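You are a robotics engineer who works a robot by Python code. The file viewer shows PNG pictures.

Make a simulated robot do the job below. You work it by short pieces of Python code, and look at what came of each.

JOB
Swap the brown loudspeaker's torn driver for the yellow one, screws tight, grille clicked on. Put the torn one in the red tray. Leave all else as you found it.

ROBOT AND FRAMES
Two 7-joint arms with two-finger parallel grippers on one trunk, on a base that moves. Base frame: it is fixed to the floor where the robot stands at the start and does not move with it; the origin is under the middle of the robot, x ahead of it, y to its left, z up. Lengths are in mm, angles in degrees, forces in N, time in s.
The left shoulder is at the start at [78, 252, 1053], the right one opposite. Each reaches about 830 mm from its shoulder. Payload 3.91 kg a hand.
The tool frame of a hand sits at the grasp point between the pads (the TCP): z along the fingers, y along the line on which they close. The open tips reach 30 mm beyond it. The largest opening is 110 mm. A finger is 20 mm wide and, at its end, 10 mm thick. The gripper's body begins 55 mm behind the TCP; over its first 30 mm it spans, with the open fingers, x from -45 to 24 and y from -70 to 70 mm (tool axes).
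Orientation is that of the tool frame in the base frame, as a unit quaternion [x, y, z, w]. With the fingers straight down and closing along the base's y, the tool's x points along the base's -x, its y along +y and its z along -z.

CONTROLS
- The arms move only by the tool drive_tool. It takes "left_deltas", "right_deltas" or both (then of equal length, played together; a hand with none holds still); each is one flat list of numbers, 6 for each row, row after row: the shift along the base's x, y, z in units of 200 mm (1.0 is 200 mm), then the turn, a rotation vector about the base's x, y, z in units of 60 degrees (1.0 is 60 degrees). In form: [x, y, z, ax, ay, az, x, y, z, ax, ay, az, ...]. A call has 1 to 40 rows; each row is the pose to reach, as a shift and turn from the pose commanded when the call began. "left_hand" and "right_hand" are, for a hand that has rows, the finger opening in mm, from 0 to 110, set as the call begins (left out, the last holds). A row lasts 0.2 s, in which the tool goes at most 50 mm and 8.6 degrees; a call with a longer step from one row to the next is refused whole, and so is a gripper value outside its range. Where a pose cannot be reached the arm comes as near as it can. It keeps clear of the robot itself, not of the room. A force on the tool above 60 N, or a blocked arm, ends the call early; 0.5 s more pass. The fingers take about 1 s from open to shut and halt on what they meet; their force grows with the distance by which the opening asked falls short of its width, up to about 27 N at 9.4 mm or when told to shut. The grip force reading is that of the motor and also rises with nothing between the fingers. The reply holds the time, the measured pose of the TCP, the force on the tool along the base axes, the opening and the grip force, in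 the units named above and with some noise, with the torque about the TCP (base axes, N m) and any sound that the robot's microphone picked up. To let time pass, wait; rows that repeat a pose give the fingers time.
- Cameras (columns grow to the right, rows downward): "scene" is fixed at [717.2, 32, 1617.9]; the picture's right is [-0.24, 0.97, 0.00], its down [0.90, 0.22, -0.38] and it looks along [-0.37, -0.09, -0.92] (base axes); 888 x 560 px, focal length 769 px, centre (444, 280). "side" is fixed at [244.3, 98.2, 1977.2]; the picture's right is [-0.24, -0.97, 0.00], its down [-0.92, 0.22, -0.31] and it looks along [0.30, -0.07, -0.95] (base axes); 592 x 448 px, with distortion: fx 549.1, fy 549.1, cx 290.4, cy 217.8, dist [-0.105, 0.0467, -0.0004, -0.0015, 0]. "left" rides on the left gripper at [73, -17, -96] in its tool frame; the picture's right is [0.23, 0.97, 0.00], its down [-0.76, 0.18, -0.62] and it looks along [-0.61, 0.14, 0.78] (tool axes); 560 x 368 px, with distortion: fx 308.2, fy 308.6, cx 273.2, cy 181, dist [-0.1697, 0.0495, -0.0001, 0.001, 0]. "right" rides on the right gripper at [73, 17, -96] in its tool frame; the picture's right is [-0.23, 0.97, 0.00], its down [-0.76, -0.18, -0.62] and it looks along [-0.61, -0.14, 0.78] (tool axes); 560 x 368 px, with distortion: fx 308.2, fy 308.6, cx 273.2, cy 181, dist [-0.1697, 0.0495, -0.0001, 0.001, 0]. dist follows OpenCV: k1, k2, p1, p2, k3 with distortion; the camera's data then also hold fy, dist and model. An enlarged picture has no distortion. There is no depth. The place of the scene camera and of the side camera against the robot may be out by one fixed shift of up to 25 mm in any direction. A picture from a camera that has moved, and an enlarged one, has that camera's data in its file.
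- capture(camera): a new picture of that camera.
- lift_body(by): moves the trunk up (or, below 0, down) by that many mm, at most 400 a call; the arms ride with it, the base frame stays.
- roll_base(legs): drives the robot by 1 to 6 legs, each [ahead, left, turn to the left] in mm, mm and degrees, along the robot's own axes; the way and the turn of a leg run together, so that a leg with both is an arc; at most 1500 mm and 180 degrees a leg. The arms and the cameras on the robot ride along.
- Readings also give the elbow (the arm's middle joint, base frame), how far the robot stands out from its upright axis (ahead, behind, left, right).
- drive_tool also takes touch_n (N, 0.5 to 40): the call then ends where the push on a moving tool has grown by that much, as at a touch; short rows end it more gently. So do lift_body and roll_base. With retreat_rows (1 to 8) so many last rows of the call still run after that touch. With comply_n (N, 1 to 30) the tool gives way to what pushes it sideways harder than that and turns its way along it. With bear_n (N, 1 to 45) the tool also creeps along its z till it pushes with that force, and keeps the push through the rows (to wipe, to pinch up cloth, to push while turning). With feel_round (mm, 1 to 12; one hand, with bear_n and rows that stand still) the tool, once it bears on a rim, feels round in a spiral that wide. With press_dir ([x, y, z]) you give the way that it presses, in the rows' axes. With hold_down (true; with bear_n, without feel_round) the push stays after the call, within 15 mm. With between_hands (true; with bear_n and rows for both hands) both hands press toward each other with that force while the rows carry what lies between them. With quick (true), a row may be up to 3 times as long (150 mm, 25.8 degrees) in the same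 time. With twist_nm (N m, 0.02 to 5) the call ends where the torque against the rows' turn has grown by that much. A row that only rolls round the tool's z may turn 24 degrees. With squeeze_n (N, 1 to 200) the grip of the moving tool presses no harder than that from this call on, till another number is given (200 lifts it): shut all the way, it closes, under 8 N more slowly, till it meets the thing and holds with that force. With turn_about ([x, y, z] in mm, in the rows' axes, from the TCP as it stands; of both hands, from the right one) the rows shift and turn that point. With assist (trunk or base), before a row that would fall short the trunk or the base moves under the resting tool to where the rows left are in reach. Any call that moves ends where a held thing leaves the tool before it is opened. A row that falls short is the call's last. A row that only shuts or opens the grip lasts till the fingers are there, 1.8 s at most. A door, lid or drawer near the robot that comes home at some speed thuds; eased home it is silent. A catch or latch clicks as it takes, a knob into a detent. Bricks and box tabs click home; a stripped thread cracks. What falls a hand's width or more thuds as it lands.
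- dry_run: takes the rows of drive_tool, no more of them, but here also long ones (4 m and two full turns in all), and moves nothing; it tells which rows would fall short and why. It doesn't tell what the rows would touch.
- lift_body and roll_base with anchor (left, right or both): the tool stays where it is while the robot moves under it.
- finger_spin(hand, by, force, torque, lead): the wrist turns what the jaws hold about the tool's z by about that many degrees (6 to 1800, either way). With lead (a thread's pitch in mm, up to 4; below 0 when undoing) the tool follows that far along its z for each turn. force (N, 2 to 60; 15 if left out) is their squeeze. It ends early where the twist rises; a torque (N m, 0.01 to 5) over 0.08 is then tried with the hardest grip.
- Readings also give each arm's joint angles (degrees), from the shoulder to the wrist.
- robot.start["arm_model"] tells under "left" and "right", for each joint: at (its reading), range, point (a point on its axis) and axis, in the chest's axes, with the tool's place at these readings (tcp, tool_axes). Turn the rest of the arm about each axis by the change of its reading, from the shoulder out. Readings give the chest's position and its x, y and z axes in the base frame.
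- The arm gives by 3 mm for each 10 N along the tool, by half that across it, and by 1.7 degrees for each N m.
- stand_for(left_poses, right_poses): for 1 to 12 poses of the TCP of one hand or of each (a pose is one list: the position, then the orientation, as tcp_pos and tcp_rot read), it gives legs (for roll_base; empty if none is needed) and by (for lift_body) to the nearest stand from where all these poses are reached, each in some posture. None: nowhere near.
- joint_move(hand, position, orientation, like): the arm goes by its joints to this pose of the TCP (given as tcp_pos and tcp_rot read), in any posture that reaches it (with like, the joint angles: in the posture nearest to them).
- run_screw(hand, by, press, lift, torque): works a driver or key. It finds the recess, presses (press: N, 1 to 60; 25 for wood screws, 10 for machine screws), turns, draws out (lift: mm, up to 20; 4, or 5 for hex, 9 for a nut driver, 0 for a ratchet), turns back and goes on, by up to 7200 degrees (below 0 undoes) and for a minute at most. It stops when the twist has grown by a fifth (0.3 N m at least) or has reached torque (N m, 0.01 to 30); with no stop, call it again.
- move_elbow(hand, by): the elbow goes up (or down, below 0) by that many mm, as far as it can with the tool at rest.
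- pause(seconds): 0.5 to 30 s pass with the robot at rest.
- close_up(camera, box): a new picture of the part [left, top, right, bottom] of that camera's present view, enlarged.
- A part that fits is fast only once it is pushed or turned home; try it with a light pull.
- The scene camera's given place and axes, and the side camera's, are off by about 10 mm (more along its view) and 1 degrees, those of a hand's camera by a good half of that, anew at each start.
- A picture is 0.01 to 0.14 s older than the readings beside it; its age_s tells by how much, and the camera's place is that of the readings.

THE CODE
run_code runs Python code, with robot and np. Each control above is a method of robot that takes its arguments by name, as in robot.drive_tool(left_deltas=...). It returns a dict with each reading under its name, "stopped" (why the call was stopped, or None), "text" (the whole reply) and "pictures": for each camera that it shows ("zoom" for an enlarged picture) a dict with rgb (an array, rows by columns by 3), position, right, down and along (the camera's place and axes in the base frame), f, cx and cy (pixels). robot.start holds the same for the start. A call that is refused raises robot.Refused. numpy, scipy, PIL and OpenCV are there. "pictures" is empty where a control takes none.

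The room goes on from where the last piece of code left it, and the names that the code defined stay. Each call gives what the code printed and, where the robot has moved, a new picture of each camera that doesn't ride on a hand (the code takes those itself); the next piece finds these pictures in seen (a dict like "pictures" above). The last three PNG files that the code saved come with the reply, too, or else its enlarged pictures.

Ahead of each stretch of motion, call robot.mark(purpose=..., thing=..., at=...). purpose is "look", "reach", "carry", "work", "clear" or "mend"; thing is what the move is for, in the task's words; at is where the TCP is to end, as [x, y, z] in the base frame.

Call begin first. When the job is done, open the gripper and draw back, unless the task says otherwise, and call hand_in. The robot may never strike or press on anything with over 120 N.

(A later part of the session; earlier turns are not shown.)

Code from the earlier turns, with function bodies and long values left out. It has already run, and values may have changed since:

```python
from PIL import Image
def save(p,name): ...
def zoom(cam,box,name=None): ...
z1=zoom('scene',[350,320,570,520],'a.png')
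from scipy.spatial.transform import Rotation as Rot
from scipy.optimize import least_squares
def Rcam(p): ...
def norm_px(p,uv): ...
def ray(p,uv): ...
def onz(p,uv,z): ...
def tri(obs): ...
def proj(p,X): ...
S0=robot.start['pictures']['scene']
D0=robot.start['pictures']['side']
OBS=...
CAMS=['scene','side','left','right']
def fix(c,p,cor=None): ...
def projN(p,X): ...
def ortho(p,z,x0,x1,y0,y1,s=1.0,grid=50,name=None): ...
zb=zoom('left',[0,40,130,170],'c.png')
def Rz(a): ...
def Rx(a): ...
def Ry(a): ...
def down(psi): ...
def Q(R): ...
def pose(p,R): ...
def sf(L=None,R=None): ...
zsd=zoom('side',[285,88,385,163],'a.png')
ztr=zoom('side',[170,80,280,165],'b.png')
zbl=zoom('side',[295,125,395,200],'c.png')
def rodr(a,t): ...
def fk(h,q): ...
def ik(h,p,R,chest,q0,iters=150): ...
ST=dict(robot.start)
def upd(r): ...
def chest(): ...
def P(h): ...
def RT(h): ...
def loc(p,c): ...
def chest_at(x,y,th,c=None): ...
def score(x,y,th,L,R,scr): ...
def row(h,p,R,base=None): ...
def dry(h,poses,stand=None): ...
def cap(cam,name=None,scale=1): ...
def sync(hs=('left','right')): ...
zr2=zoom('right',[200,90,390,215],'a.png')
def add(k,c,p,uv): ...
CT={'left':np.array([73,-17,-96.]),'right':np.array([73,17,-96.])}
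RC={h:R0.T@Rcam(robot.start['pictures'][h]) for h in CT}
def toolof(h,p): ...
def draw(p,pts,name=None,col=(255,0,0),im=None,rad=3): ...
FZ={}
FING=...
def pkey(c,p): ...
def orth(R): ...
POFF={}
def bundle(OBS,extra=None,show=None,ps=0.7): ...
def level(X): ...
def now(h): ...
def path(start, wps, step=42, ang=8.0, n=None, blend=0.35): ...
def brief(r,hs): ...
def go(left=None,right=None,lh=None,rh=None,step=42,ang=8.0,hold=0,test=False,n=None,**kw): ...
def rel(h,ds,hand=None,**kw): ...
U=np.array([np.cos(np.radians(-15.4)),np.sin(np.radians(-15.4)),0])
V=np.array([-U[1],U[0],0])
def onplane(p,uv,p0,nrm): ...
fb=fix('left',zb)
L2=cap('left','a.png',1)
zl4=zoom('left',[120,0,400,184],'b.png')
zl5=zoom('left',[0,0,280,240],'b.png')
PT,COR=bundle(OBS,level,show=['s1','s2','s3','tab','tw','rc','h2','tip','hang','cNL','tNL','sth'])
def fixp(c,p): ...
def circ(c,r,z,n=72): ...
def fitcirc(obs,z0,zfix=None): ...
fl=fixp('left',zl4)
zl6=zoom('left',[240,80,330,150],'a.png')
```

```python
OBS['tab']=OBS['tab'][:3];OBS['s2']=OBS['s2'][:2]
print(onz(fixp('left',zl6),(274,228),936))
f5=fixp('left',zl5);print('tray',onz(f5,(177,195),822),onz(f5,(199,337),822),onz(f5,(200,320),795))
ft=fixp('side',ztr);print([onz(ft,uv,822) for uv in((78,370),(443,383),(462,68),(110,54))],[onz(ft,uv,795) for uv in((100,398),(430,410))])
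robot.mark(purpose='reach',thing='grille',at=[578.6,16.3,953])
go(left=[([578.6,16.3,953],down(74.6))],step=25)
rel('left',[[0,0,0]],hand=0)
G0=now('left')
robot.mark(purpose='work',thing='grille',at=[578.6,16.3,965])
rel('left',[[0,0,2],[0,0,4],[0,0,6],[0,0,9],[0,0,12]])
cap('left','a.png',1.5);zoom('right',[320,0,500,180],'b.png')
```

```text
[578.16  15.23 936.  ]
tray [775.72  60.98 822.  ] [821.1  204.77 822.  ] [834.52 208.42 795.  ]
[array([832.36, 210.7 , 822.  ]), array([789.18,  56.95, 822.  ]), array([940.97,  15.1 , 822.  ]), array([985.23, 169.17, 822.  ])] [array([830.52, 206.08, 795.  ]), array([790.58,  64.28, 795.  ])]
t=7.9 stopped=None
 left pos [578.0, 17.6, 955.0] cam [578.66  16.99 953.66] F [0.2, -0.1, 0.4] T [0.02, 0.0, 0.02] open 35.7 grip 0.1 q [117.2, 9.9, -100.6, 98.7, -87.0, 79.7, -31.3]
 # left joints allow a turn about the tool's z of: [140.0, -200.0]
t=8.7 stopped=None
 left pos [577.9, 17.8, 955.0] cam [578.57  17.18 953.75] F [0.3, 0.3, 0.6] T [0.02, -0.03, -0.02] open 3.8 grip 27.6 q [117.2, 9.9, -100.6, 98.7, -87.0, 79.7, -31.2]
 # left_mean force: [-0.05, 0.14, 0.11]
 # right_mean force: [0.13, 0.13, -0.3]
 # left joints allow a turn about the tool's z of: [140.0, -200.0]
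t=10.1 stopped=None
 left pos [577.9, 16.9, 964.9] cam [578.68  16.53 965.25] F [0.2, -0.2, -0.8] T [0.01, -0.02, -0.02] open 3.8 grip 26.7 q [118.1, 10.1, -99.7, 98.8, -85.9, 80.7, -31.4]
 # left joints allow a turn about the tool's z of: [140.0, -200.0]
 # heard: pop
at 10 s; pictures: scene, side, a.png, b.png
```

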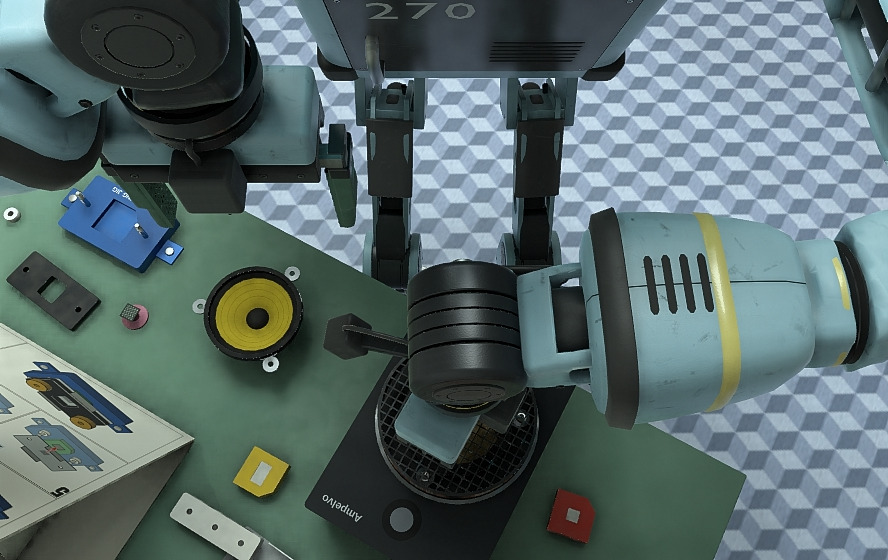

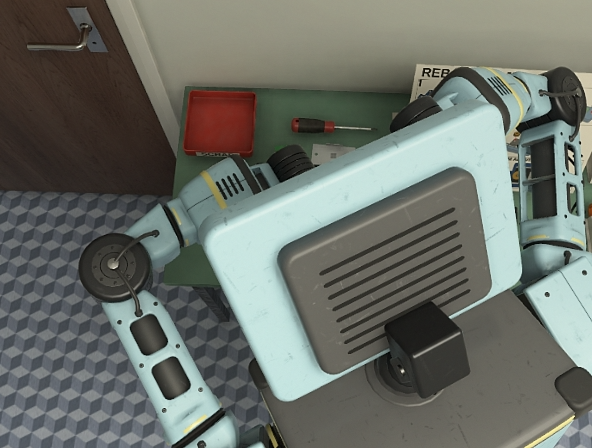

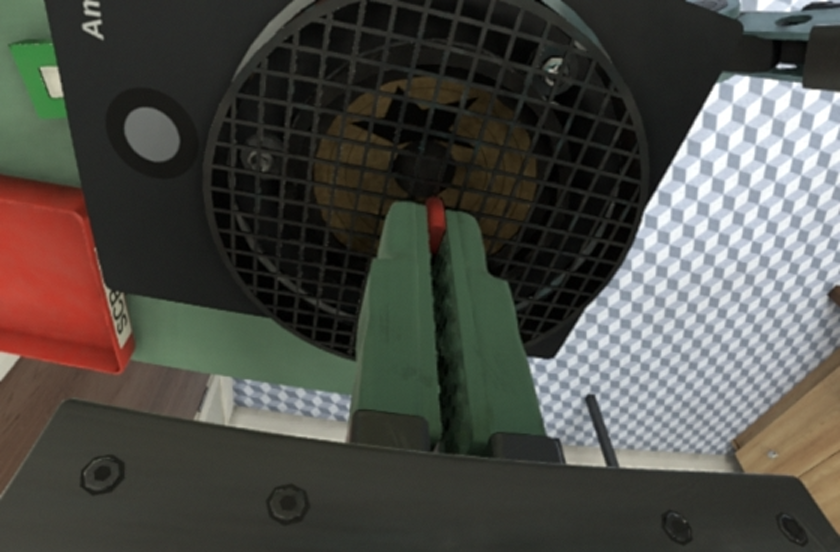

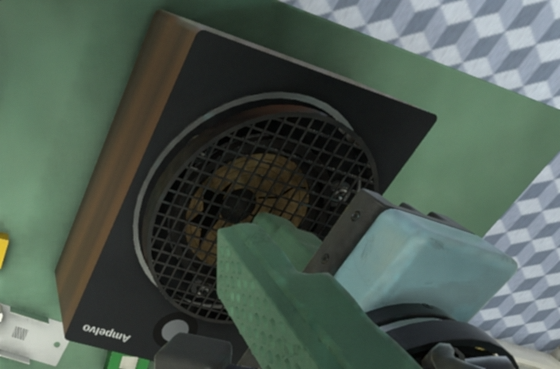

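```python
fs=fixp('side',zsd);fr=fixp('right',zr2)
for nm,a,b in(('butt',(36,223),(352,334)),('g0',(78,225),None),('g1',(233,233),None),('neck',(293,236),(204,303)),('tip',(546,249),(53,265))):
    print(nm,onz(fs,a,811),tri([(fs,a),(fr,b)]) if b else '')
GP=np.array([731,163.])
robot.mark(purpose='carry',thing='grille',at=[731,163,844])
go(left=[([579,17,1000],down(74.6)),([731,163,995],down(74.6)),([731,163,862],down(74.6))],
   right=[([740,-135,1020],down(-70)),([818,-125,905],down(-105.7))],rh=60)
cap('left','a.png',1.5);R2=cap('right','b.png',1.5);zg=zoom('scene',[370,335,550,505],'c.png')
```

```text
butt [842.76 -46.31 811.  ] (array([839.55, -44.72, 814.75]), array([1.51, 1.51]))
g0 [838.   -62.39 811.  ] 
g1 [ 820.19 -121.6   811.  ] 
neck [ 813.34 -144.52  811.  ] (array([ 811.87, -144.01,  814.28]), array([0.24, 0.24]))
tip [ 784.35 -240.95  811.  ] (array([ 784.88, -241.3 ,  809.9 ]), array([0.02, 0.02]))
t=14.0 stopped=None
 left pos [730.8, 163.8, 863.3] cam [731.18 163.75 860.54] F [0.3, -0.4, -0.5] T [-0.02, 0.01, 0.0] open 3.8 grip 27.1 q [105.1, 9.8, -101.3, 55.8, -89.1, 75.5, -72.8]
 right pos [818.6, -127.8, 903.5] cam [ 817.34 -126.3   903.9 ] F [0.5, -0.2, 0.1] T [0.03, -0.02, 0.02] open 59.6 grip 0.1 q [104.0, 26.5, -89.5, 62.3, -94.9, 83.6, -24.7]
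 # left joints allow a turn about the tool's z of: [100.0, -240.0]
 # right joints allow a turn about the tool's z of: [200.0, -140.0]
at 14 s; pictures: scene, side, a.png, b.png, c.png
```

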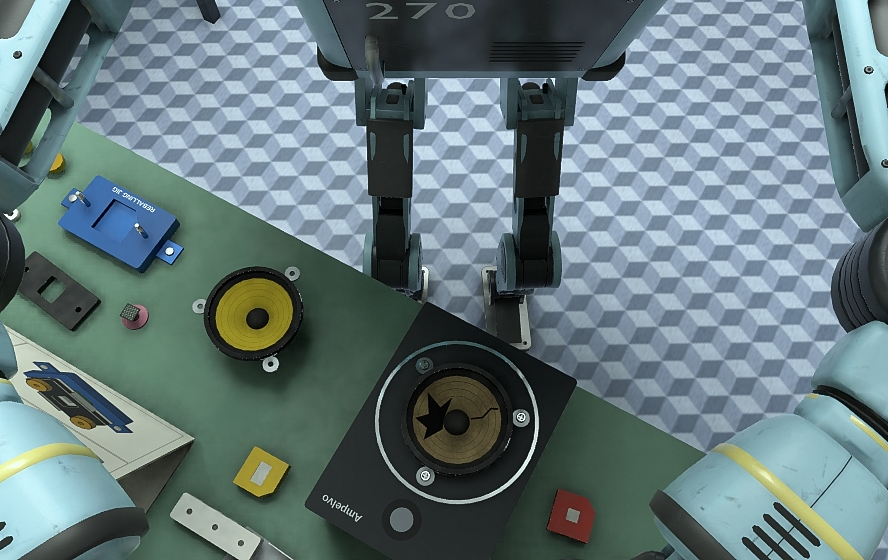

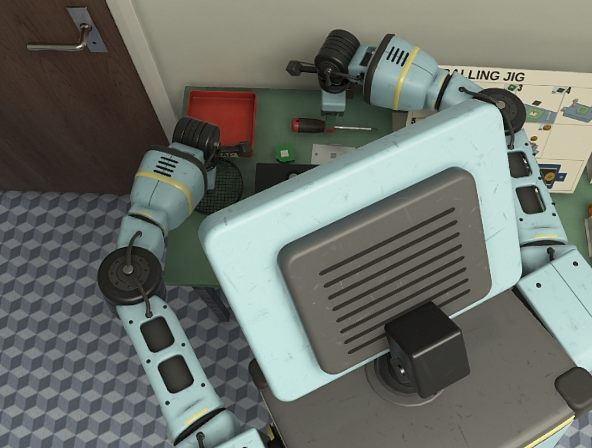

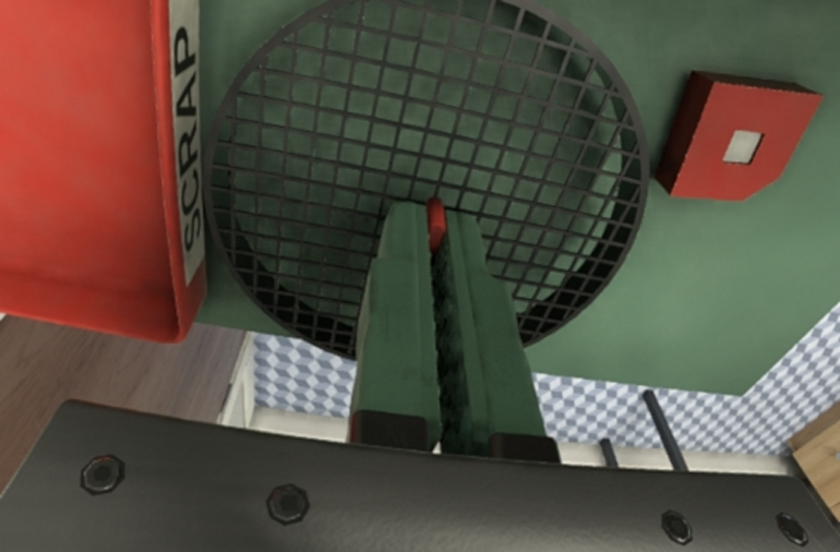

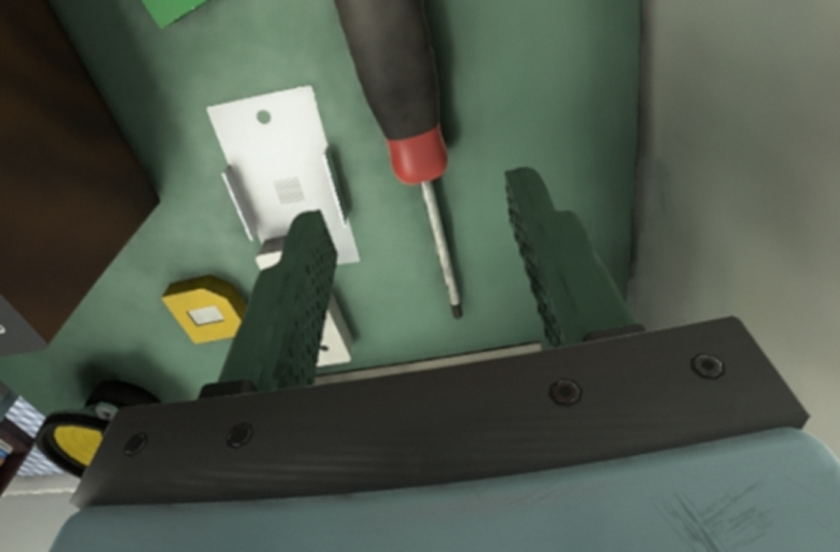

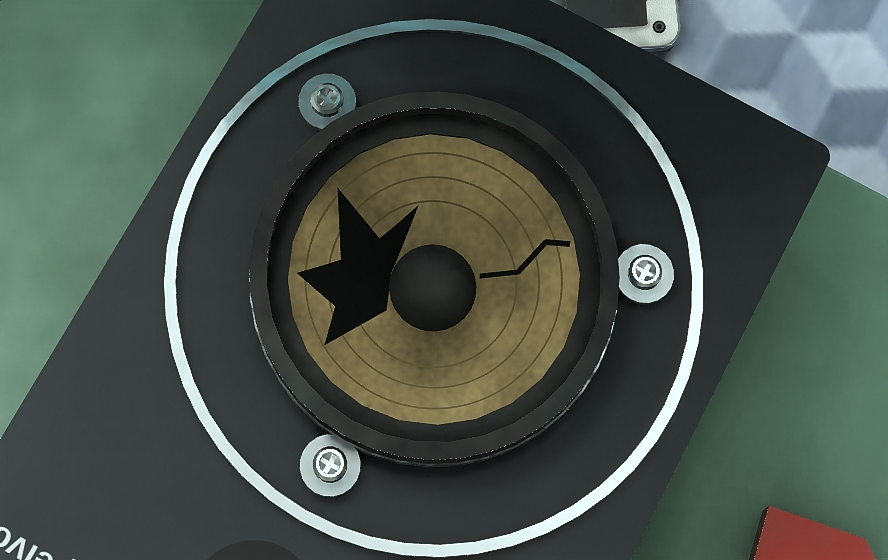

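```python
r=rel('left',[[0,0,-d] for d in(5,9,12,14,16,18,20,22,24,26)],touch_n=2.0)
G1=now('left')
zr4=zoom('right',[120,0,400,230],'a.png')
zsd2=zoom('side',[285,88,385,163],'b.png')
```

```text
t=15.6 stopped=stopped in row 6 (left hand): the force on the tool changed by as much as was asked; the commanded pose now lies on the row's line, as far along as the tool got
 left pos [730.1, 164.4, 850.0] cam [731.41 163.87 849.53] F [0.1, -1.2, 0.1] T [0.03, -0.02, -0.02] open 3.8 grip 26.7 q [103.9, 9.4, -101.6, 54.6, -89.6, 74.5, -73.4]
 # left joints allow a turn about the tool's z of: [90.0, -240.0]
 # stopped in row 6 (left hand): the force on the tool changed by as much as was asked; the commanded pose now lies on the row's line, as far along as the tool got
at 16 s; pictures: scene, side, a.png, b.png
```

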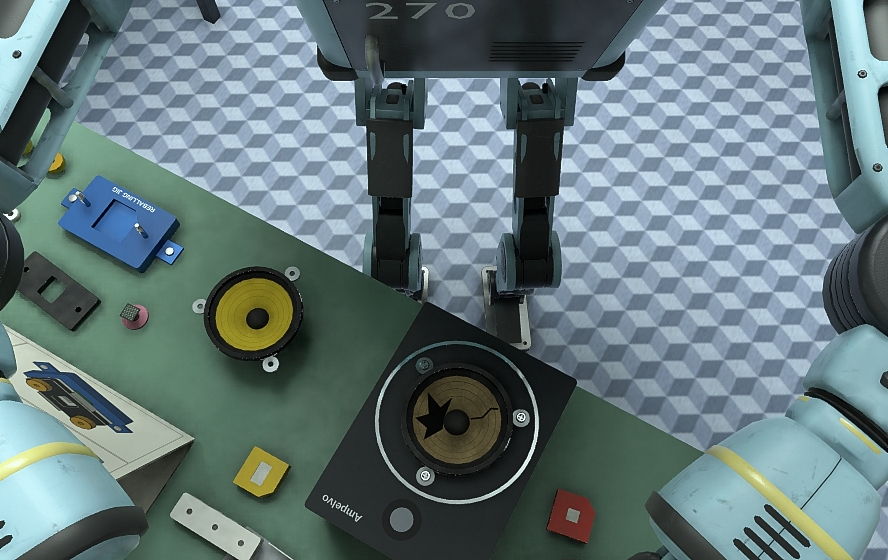

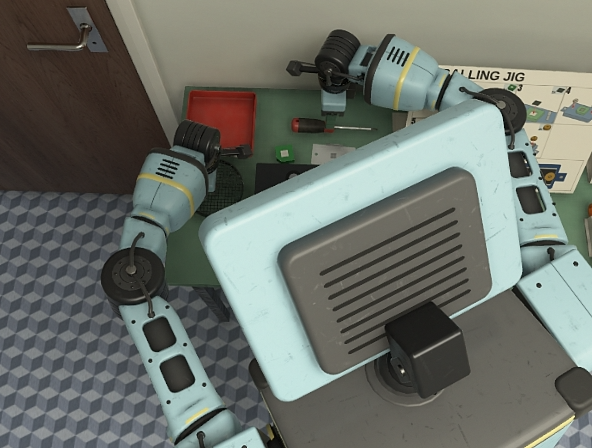

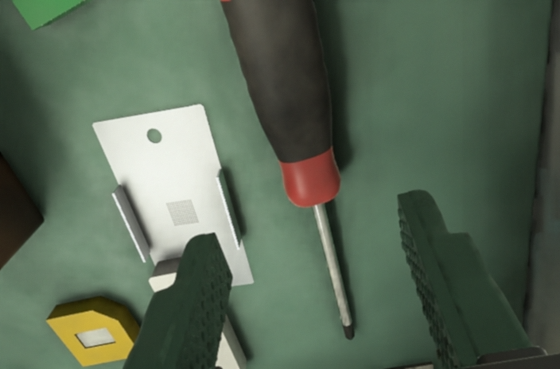

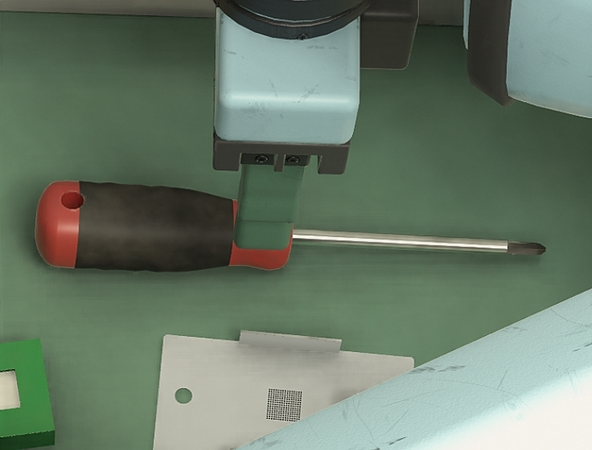

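```python
add('sth','right',zr4,(153.5,135.5));add('tip','right',zr4,(350,339))
add('st1','right',zr4,(92,124));add('st1','side',zbl,(94,235))
add('st2','right',zr4,(203,103));add('st2','side',zbl,(106,115.5));add('st2','right',zr2,(293,263))
add('st3','right',zr4,(254,285));add('st3','side',zbl,(356,138))
OBS['s1'][0]=('scene',zg,(329,463));OBS['s2'][0]=('scene',zg,(645.5,271));OBS['s3'][0]=('scene',zg,(326,98))
PT,COR=bundle(OBS,level,show=['s1','s2','s3','tw','rc','h2','tip','hang','cNL','tNL','sth','st1','st2','st3'])
fs=fixp('side',zsd);fr=fixp('right',zr4)
def plane_of(p,a,b):
    o,d1=ray(p,a);_,d2=ray(p,b);n=np.cross(d1,d2);return o,n/np.linalg.norm(n)
pl=plane_of(fr,(319,206),(347,324))
for nm,a in(('butt',(36,223)),('g1',(233,233)),('neck',(293,236)),('sh',(505,247)),('tip',(546,249))): print(nm,onplane(fs,a,*pl))
pl=plane_of(fr,(270,10),(347,324))
for nm,a in(('butt',(36,223)),('g1',(233,233)),('neck',(293,236)),('sh',(505,247)),('tip',(546,249))): print(nm,onplane(fs,a,*pl))
def handover(pr,psi,tilt,sgn,d=53,zo=15.5):
    Rr=down(psi)@Ry(tilt)   # tool z swings toward tool +x (butt side)
    zl=-Rr[:,0];yl=sgn*Rr[:,2];Rl=np.array([np.cross(yl,zl),yl,zl]).T
    return (np.array(pr,float),Rr),(np.array(pr)+Rr@[d,0,zo],Rl)
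for sgn in(1,-1):
  for tilt in(45,60):
    hr,hl=handover([680,-20,1075],-90,tilt,sgn)
    print(sgn,tilt,hl[0],hl[1].T)
    go(right=[([816,-130,950],down(-105.7)),hr],left=[([731,164,950],down(74.6)),(hl[0]-80*hl[1][:,2],hl[1]),hl],test=True)
    print(ik('left',*hl,chest(),ST['left_joint angles']),ik('right',*hr,chest(),ST['right_joint angles']))
```

```text
s1 [633.11   0.95 909.48] sd [0.63 0.58 1.32] res [0.94 0.43 0.84]
s2 [564.09  71.54 909.44] sd [0.68 0.67 1.35] res [0.22 0.5 ]
s3 [537.88 -23.26 909.5 ] sd [0.6  0.56 1.31] res [0.94 0.68 0.95 0.86]
tw [672.19  -9.79 903.54] sd [0.68 0.57 1.46] res [0.62 0.82 0.4  0.33 0.27 0.38]
rc [624.25 144.52 810.74] sd [0.94 0.79 2.28] res [0.36 0.3  0.38 0.7 ]
h2 [ 715.42 -187.69  813.05] sd [0.91 0.72 2.  ] res [0.19 0.35 0.27]
cNL [517.94 115.2  902.39] sd [0.68 0.69 1.51] res [0.36 1.19 0.87]
tNL [545.86 311.   791.05] sd [1.17 1.42 3.26] res [0.27 0.28]
sth [759.68 -85.9  799.99] sd [0.73 0.65 1.66] res [0.44 0.13 0.19]
tip [ 786.11 -241.73  805.31] sd [0.84 0.88 1.84] res [1.   0.72 0.96]
hang [838.63 -59.53 829.71] sd [1.3  0.77 2.3 ] res [0.49 0.45 1.08]
st1 [738.5  -68.34 799.49] sd [0.75 0.66 1.64] res [0.56 0.6 ]
st2 [787.84 -85.42 799.36] sd [0.74 0.68 1.78] res [0.49 0.32 0.76]
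st3 [ 754.4  -179.27  801.07] sd [0.77 0.81 1.81] res [0.77 0.56]
[[ 3.26 10.39 29.64 -0.8   0.35  0.26]
 [-4.15  7.85 18.06  0.42  0.09 -0.15]
 [-4.82 -8.59  6.35  0.13 -0.11  0.43]
 [-2.4   0.22 -8.38  0.38  0.12  0.17]] [ -0.1    3.5  -20.28   9.62   0.37  29.55]
pose offs max [0.75 0.45 0.59 0.11 0.03 0.03] cost 24.58111046935501
butt [840.43 -45.66 813.5 ]
g1 [ 819.51 -121.31  810.28]
neck [ 813.12 -144.4   809.33]
sh [ 790.48 -226.23  805.68]
tip [ 786.1  -242.09  805.06]
butt [839.57 -45.45 815.15]
g1 [ 819.02 -121.12  811.25]
neck [ 812.75 -144.24  810.09]
sh [ 790.47 -226.23  805.7 ]
tip [ 786.16 -242.12  804.94]
1 45 [ 680.     28.44 1101.52] [[-1.   -0.    0.  ]
 [-0.    0.71 -0.71]
 [ 0.   -0.71 -0.71]]
17 rows every row is in reach
(array([ 108.65,   19.1 ,  -73.44,   78.51,  -64.62,   72.29, -136.91]), np.float64(0.0002611776396907211), array([ 444.99,  349.52, 1163.98])) (array([101.5 ,  42.96, -70.05, 105.88, -82.25,  60.62, -16.95]), np.float64(0.0117059828265444), array([ 572.95, -434.68, 1137.17]))
1 60 [ 680.     19.92 1113.15] [[-1.   -0.    0.  ]
 [-0.    0.87 -0.5 ]
 [ 0.   -0.5  -0.87]]
16 rows every row is in reach
(array([ 116.64,   13.29,  -78.32,   74.93,  -69.63,   80.5 , -131.1 ]), np.float64(0.00037917786791234645), array([ 458.57,  318.04, 1207.1 ])) (array([ 92.62,  47.1 , -65.49, 108.3 , -77.28,  46.88, -25.71]), np.float64(0.007075257183212631), array([ 554.38, -458.89, 1105.14]))
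-1 45 [ 680.     28.44 1101.52] [[ 1.    0.    0.  ]
 [ 0.   -0.71  0.71]
 [ 0.   -0.71 -0.71]]
20 rows every row is in reach
(array([115.04,  20.35, -83.61,  78.57, -55.76,  66.53,  39.6 ]), np.float64(5.7212320945093764e-05), array([ 441.79,  354.99, 1194.83])) (array([101.5 ,  42.96, -70.05, 105.88, -82.25,  60.62, -16.95]), np.float64(0.0117059828265444), array([ 572.95, -434.68, 1137.17]))
-1 60 [ 680.     19.92 1113.15] [[ 1.    0.    0.  ]
 [ 0.   -0.87  0.5 ]
 [ 0.   -0.5  -0.87]]
20 rows every row is in reach
(array([121.95,  13.99, -86.79,  74.99, -62.23,  75.36,  46.59]), np.float64(0.001317843037440223), array([ 453.92,  320.51, 1233.04])) (array([ 92.62,  47.1 , -65.49, 108.3 , -77.28,  46.88, -25.71]), np.float64(0.007075257183212631), array([ 554.38, -458.89, 1105.14]))
at 16 s; pictures: scene, side
```

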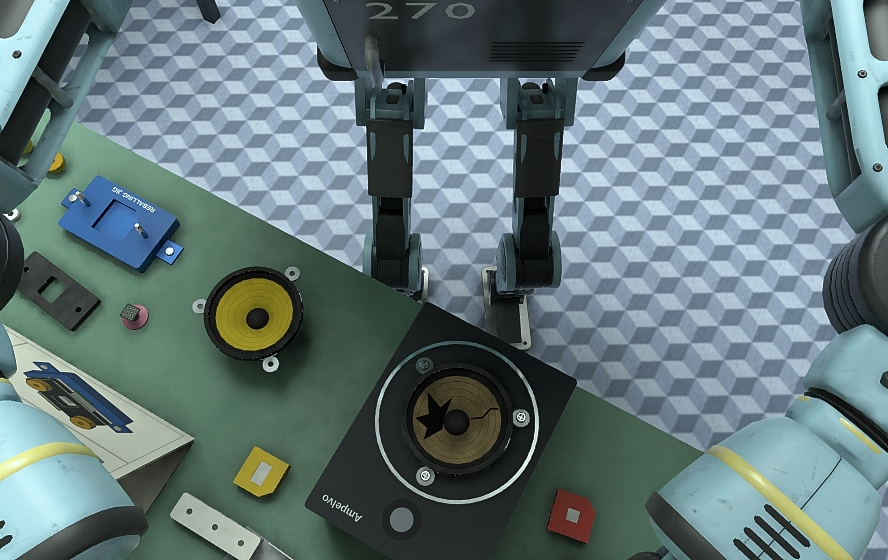

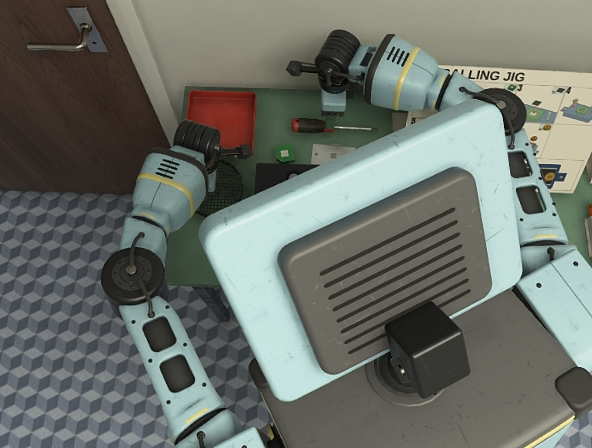

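```python
SD0=np.array([816.4,-130.5,830.5])
robot.mark(purpose='clear',thing='grille',at=[731,164,920])
rel('left',[[0,0,0]],hand=30)
robot.mark(purpose='reach',thing='screwdriver',at=list(SD0))
go(left=[([731,164,925],down(74.6))],right=[(SD0,down(-105.3))],rh=44,step=25)
cap('right','a.png',1.5)
```

```text
t=16.1 stopped=None
 left pos [730.0, 164.4, 849.9] cam [731.3  163.98 849.54] F [0.2, 0.1, -0.6] T [-0.01, 0.01, -0.02] open 30.4 grip 0.1 q [103.9, 9.4, -101.6, 54.6, -89.6, 74.5, -73.3]
 # left_mean force: [0.04, 0.14, 0.13]
 # right_mean force: [-0.16, -0.24, 0.14]
 # left joints allow a turn about the tool's z of: [90.0, -240.0]
t=17.4 stopped=None
 left pos [731.3, 162.6, 926.7] cam [730.48 164.21 923.63] F [-0.3, -0.3, 0.4] T [-0.06, 0.03, -0.01] open 30.4 grip 0.0 q [110.7, 12.1, -99.0, 60.8, -87.1, 80.9, -70.8]
 right pos [816.6, -129.5, 831.5] cam [ 816.73 -129.59  830.88] F [-0.4, -0.5, 0.4] T [0.01, 0.0, -0.04] open 43.9 grip 0.0 q [97.6, 24.2, -90.9, 56.6, -97.4, 76.7, -27.4]
 # left joints allow a turn about the tool's z of: [100.0, -240.0]
 # right joints allow a turn about the tool's z of: [200.0, -140.0]
at 17 s; pictures: scene, side, a.png
```

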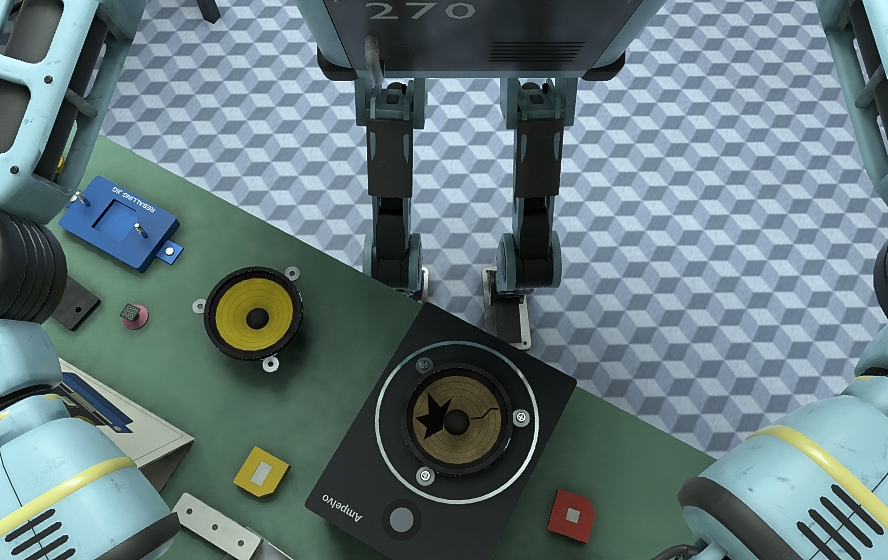

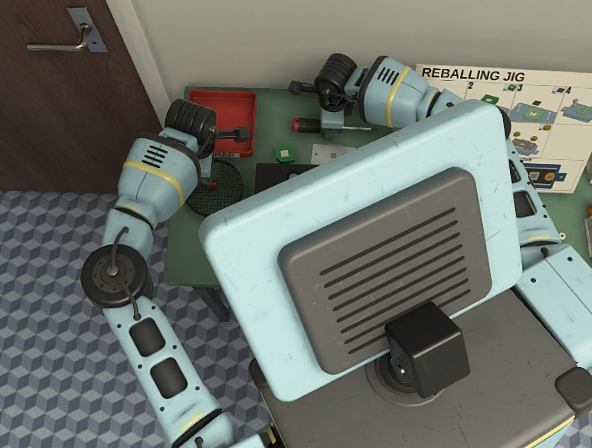

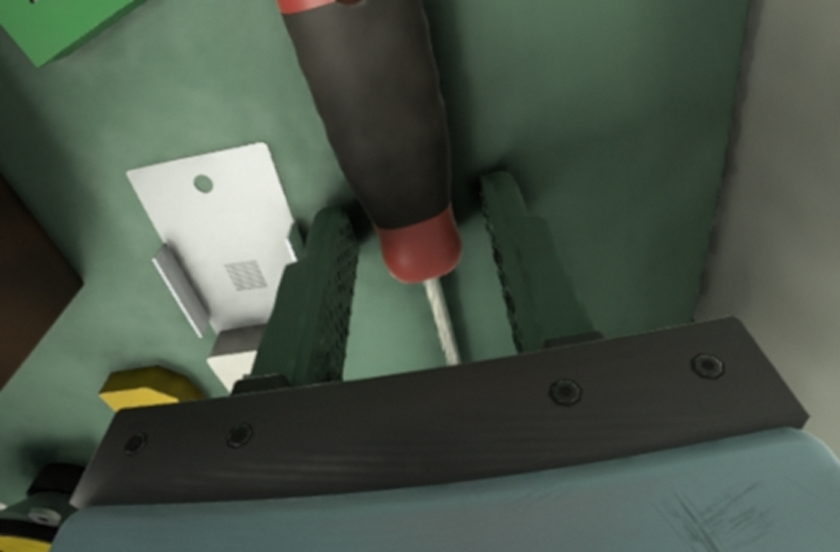

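```python
r=rel('right',[[0,0,0]],hand=0)
SDpick=now('right');Rg0=cap('right')
assert 15<r['right_opening']<36
hr,hl=handover([650,-30,1070],-105,45,-1,zo=17)
robot.mark(purpose='carry',thing='screwdriver',at=list(hr[0]))
go(right=[([816,-130,940],down(-105.3)),hr],left=[([725,164,1020],down(100)),(hl[0]-85*hl[1][:,2],hl[1])],lh=54)
Rg1=cap('right');Image.fromarray(np.hstack([Rg0['rgb'],Rg1['rgb']])).save('a.png');Lh=cap('left','b.png',1.5)
```

```text
t=18.2 stopped=None
 right pos [816.6, -129.5, 831.5] cam [ 816.71 -129.59  830.86] F [-0.2, -0.6, -0.1] T [0.0, 0.0, -0.01] open 26.5 grip 26.9 q [97.6, 24.2, -90.9, 56.6, -97.5, 76.7, -27.4]
 # left_mean force: [-0.3, 0.35, -0.44]
 # right_mean force: [-0.31, 0.21, -0.11]
 # right joints allow a turn about the tool's z of: [200.0, -140.0]
t=21.7 stopped=None
 left pos [677.1, 72.4, 1157.2] cam [ 676.58   73.57 1157.31] F [-0.4, 0.7, -0.4] T [0.01, 0.02, -0.02] open 54.2 grip 0.0 q [120.0, 18.2, -81.3, 64.7, -46.2, 86.8, 22.0]
 right pos [650.7, -30.5, 1069.9] cam [ 649.23  -29.52 1069.52] F [-0.8, -0.1, -0.4] T [-0.02, 0.01, -0.01] open 26.5 grip 27.2 q [102.3, 47.4, -72.4, 120.3, -99.8, 57.9, 12.1]
 # left joints allow a turn about the tool's z of: [200.0, -180.0]
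 # right joints allow a turn about the tool's z of: [160.0, -180.0]
at 22 s; pictures: scene, side, a.png, b.png
```

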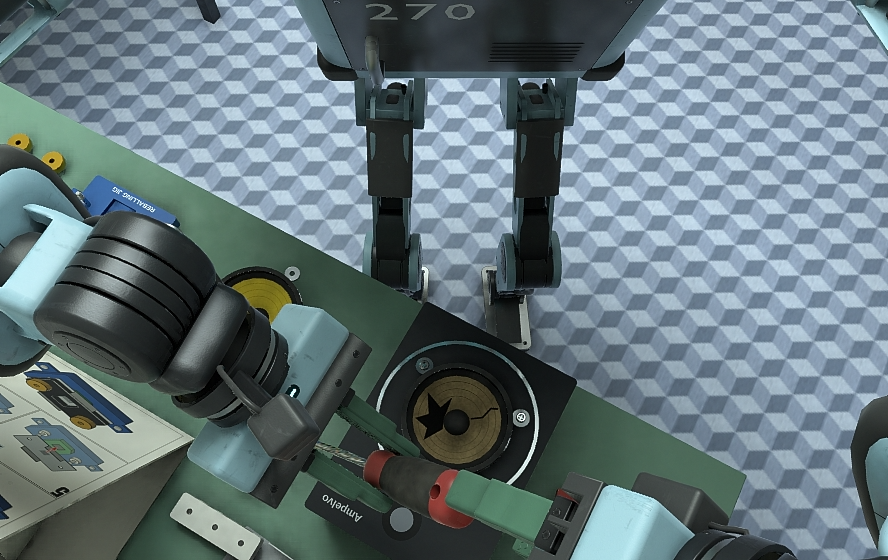

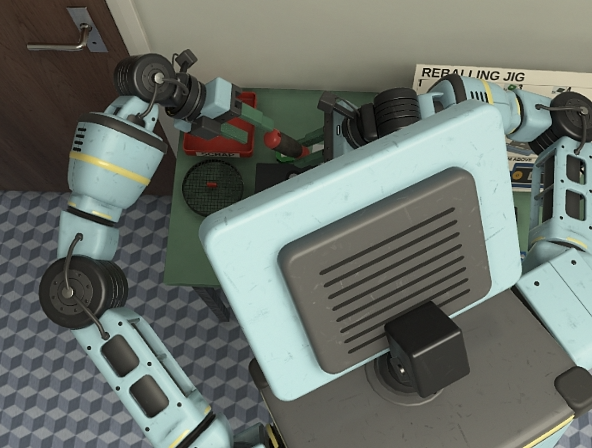

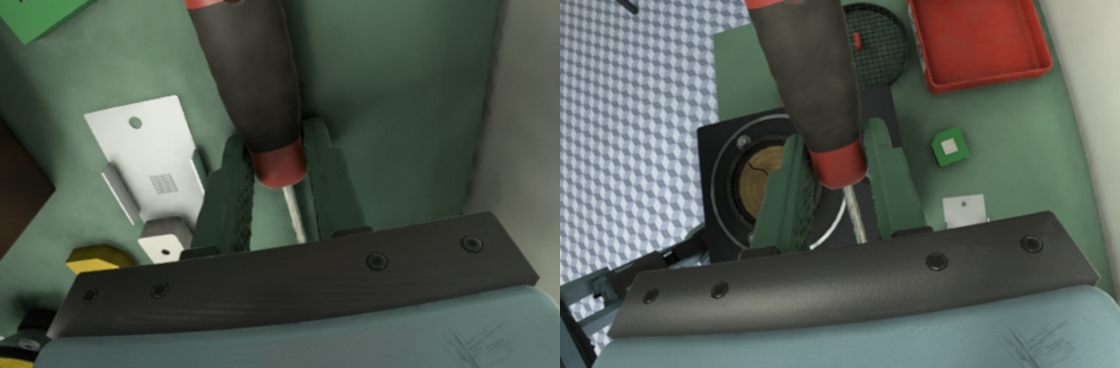

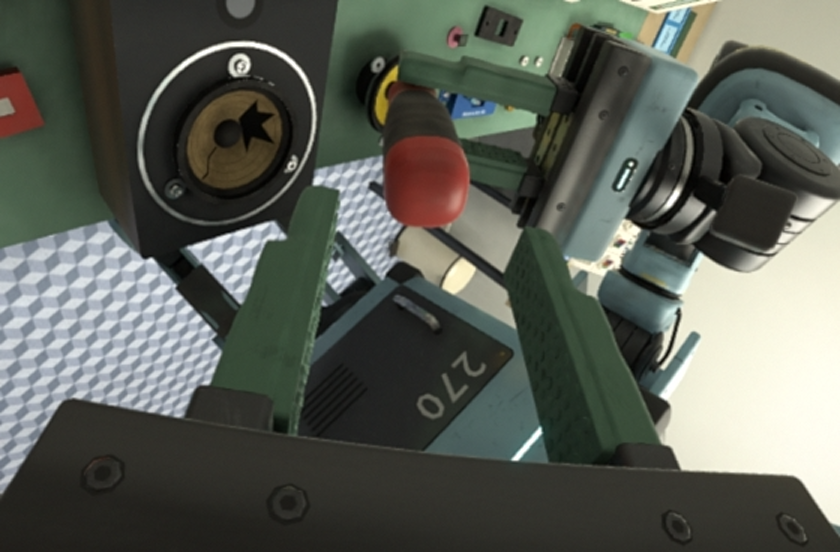

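```python
zh1=zoom('left',[150,0,420,177]);zh2=zoom('scene',[300,410,520,550]);zh3=zoom('side',[235,105,335,180])
pr,Rr=now('right')
axpts=[pr+Rr@[88-s,0,17] for s in(0,17,79,103,150,187,204)]
draw(fixp('left',zh1),axpts,'a.png',(255,255,0));draw(fixp('scene',zh2),axpts,'b.png',(255,255,0));draw(fixp('side',zh3),axpts,'c.png',(255,255,0))
```

```text
at 22 s; pictures: a.png, b.png, c.png
```

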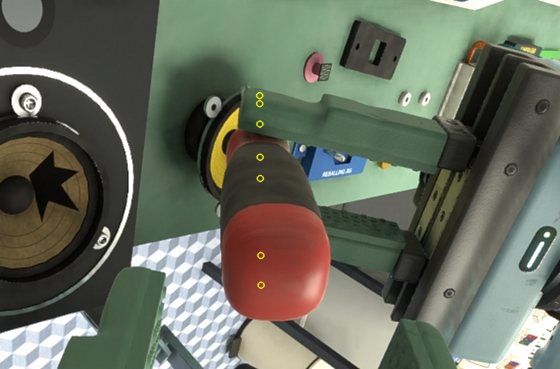

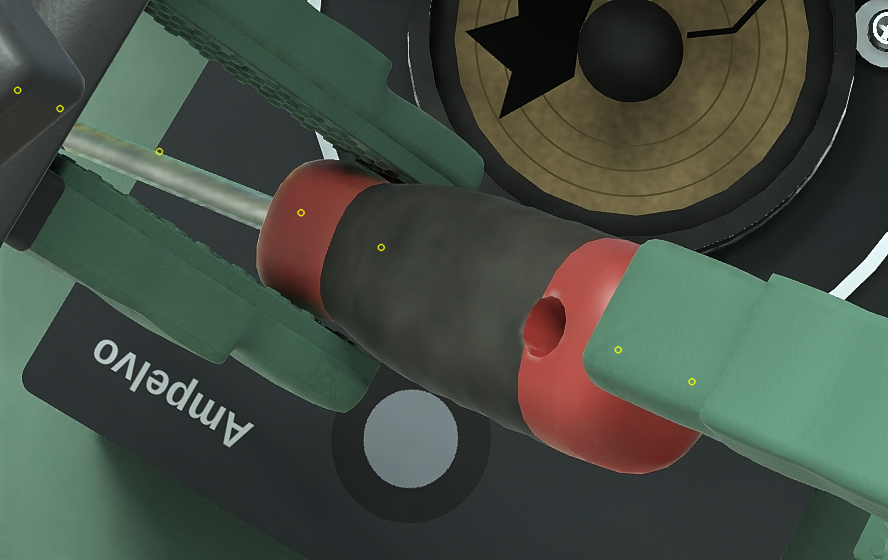

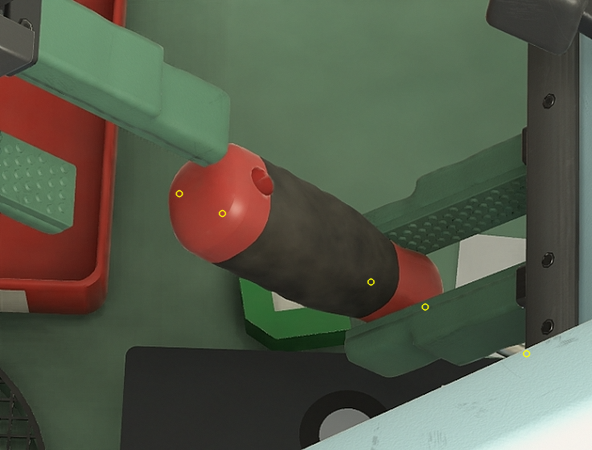

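```python
zh4=zoom('right',[120,0,440,260]);draw(fixp('right',zh4),axpts,'a.png',(255,255,0))
zh5=zoom('left',[220,40,360,160]);draw(fixp('left',zh5),[pr+Rr@[x,y*13.6,29.55] for x in(-9.6,9.6) for y in(-1,1)]+[pr+Rr@[x,y*23,29.55] for x in(-9.6,9.6) for y in(-1,1)],'b.png',(255,255,0))
draw(fixp('scene',zh2),[pr+Rr@[x,y*13.6,z] for x in(-9.6,9.6) for y in(-1,1) for z in(29.55,-20)],'c.png',(255,255,0))
```

```text
at 22 s; pictures: a.png, b.png, c.png
```

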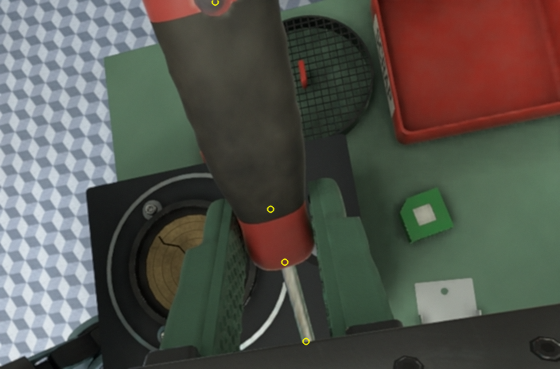

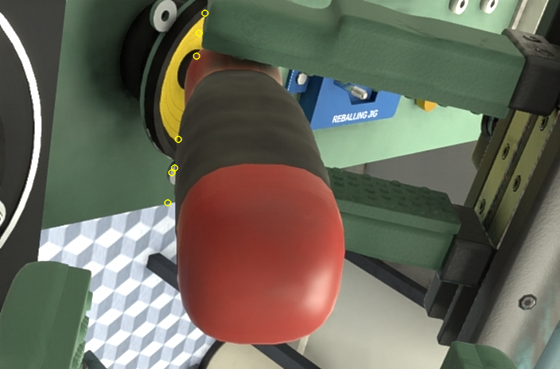

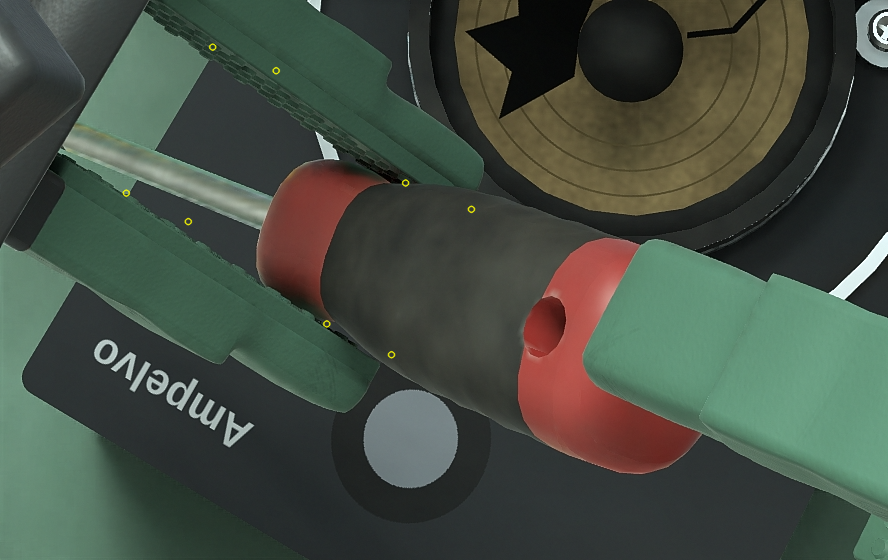

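```python
def midray(p,a,b):
    o,d1=ray(p,a);_,d2=ray(p,b);d=d1+d2;return o,d/np.linalg.norm(d)
f4=fixp('right',zh4);f5=fixp('left',zh5);f2=fixp('scene',zh2);f3=fixp('side',zh3)
o,d1=midray(f4,(152,25),(279,0));_,d2=ray(f4,(307,342));nR=np.cross(d1,d2);nR/=np.linalg.norm(nR);oR=o
o,d1=midray(f2,(600,236),(522,432));_,d2=ray(f2,(75,137));nS=np.cross(d1,d2);nS/=np.linalg.norm(nS);oS=o
for a,b in(((177,235),(345,235)),((175,180),(331,172)),((186,80),(283,80))):
    o,d=midray(f5,a,b)
    print([Rr.T@(o+d*((oo-o)@nn)/(d@nn)-pr) for oo,nn in((oR,nR),(oS,nS),(pr,Rr[:,1]))])
for a,b in(((262,157),(213,263)),((398,245),(364,320))):
    o,d=midray(f3,a,b)
    print('side',[Rr.T@(o+d*((oo-o)@nn)/(d@nn)-pr) for oo,nn in((oR,nR),(oS,nS),(pr,Rr[:,1]))])
```

```text
[array([65.84,  0.15, 12.35]), array([68.96,  1.63, 12.79]), array([65.52,  0.  , 12.3 ])]
[array([38.45,  0.22, 13.45]), array([42.67,  1.92, 13.94]), array([37.91, -0.  , 13.39])]
[array([-23.94,   0.16,  17.39]), array([-16.68,   2.35,  17.9 ]), array([-24.48,  -0.  ,  17.35])]
side [array([69.1 ,  0.11, 12.44]), array([67.35,  1.4 , 14.35]), array([69.25, -0.  , 12.27])]
side [array([ 6.05,  0.2 , 15.43]), array([ 3.41,  1.96, 18.05]), array([ 6.35, -0.  , 15.14])]
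at 22 s; pictures: none, as the robot has not moved
```

```python
zl=Rr@np.array([-1,0,0.054]);zl/=np.linalg.norm(zl)
xl=Rr[:,1]*np.sign(Rr[:,1]@hl[1][:,0]);Rl=np.array([xl,np.cross(zl,xl),zl]).T
plft=pr+Rr@[50,0.2,13.05]
robot.mark(purpose='reach',thing='screwdriver',at=list(plft))
go(left=[(plft-55*zl,Rl),(plft,Rl)],step=25)
p_,R_=now('left');print(Rl.T@(p_-plft),np.degrees(Rot.from_matrix(Rl.T@R_).as_rotvec()),Rr.T@(now('right')[0]-pr))
cap('left','a.png',1.5);zoom('scene',[300,410,520,550],'b.png')
```

```text
t=23.0 stopped=None
 left pos [661.8, 15.2, 1096.7] cam [ 661.8    14.99 1094.82] F [-0.3, -0.4, 0.2] T [-0.04, 0.0, 0.02] open 54.2 grip 0.0 q [116.1, 15.2, -84.5, 72.9, -51.5, 76.7, 26.6]
 # left joints allow a turn about the tool's z of: [200.0, -180.0]
[ 0.45 -1.68 -0.53] [-0.16 -0.09  0.09] [0.21 0.21 0.24]
at 23 s; pictures: scene, side, a.png, b.png
```

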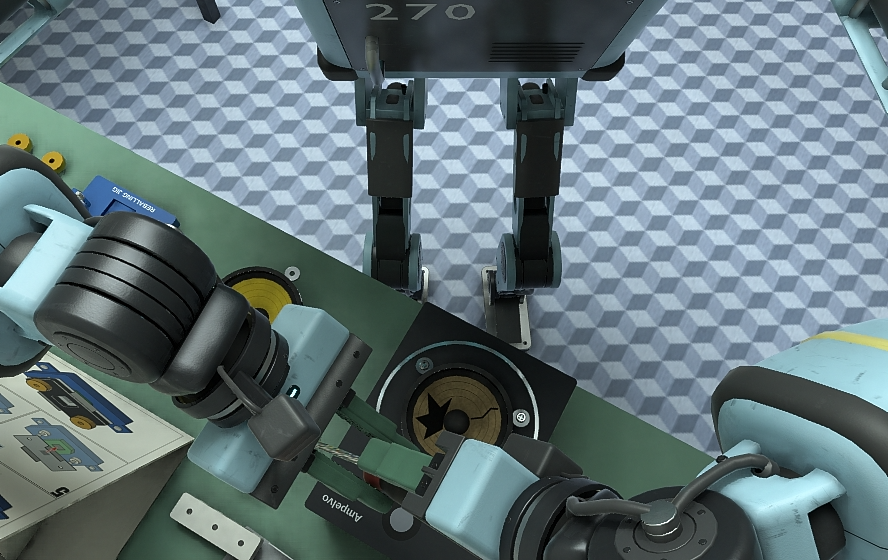

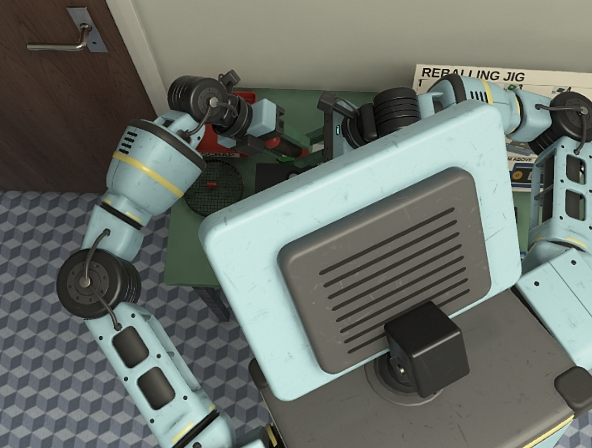

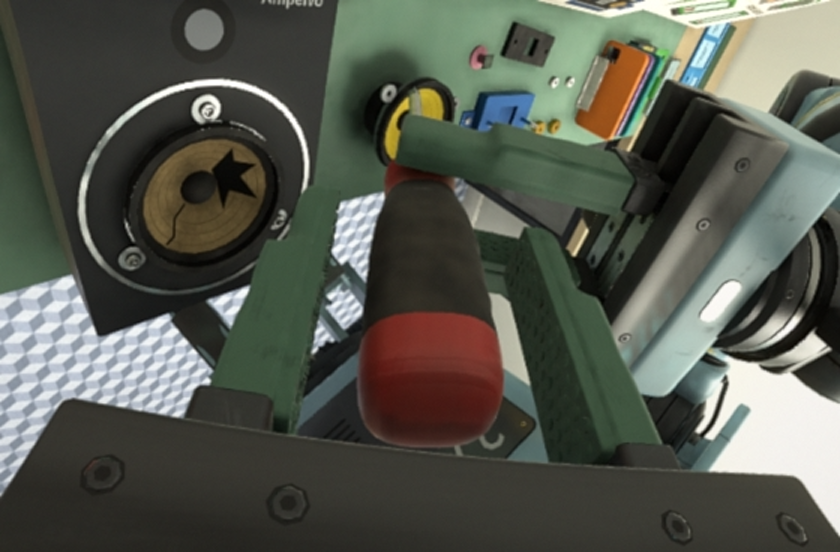

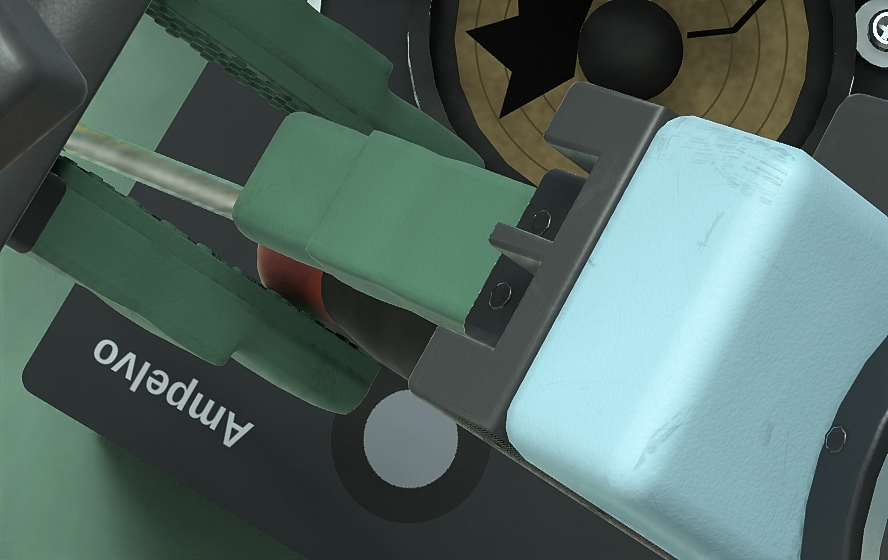

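```python
d=Rl@np.array([-0.4,1.7,0])
r=rel('left',[d,d,d,d],hand=0)
print(r['right_ft_force'],r['right_ft_torque'])
assert 25<r['left_opening']<40
HO=(now('left'),now('right'))
robot.mark(purpose='clear',thing='screwdriver',at=list(pr-55*Rr[:,2]))
rel('right',[[0,0,0],[0,0,0]]+[list(-s*Rr[:,2]) for s in(10,35,55)],hand=44)
zt1=zoom('left',[200,10,360,150],'a.png');zt2=zoom('right',[150,100,400,265],'b.png');zt3=zoom('left',[30,40,230,210],'c.png')
```

```text
t=23.8 stopped=None
 left pos [660.9, 14.7, 1097.6] cam [ 663.01   13.84 1096.11] F [-0.2, 1.6, 0.4] T [0.08, 0.0, 0.03] open 29.4 grip 27.2 q [116.2, 15.3, -84.6, 73.1, -51.6, 76.7, 26.9]
 # left_mean force: [-0.38, 0.83, -0.14]
 # right_mean force: [0.27, -0.85, -0.03]
 # left joints allow a turn about the tool's z of: [200.0, -180.0]
[0.1, -0.9, 0.7] [-0.05, 0.02, 0.03]
t=25.6 stopped=None
 right pos [640.3, -68.3, 1107.6] cam [ 638.47  -66.96 1108.03] F [-0.4, 0.7, 0.3] T [0.03, 0.02, 0.0] open 44.5 grip 0.1 q [105.9, 53.8, -69.5, 124.1, -92.2, 60.4, 10.1]
 # right joints allow a turn about the tool's z of: [160.0, -180.0]
at 26 s; pictures: scene, side, a.png, b.png, c.png
```

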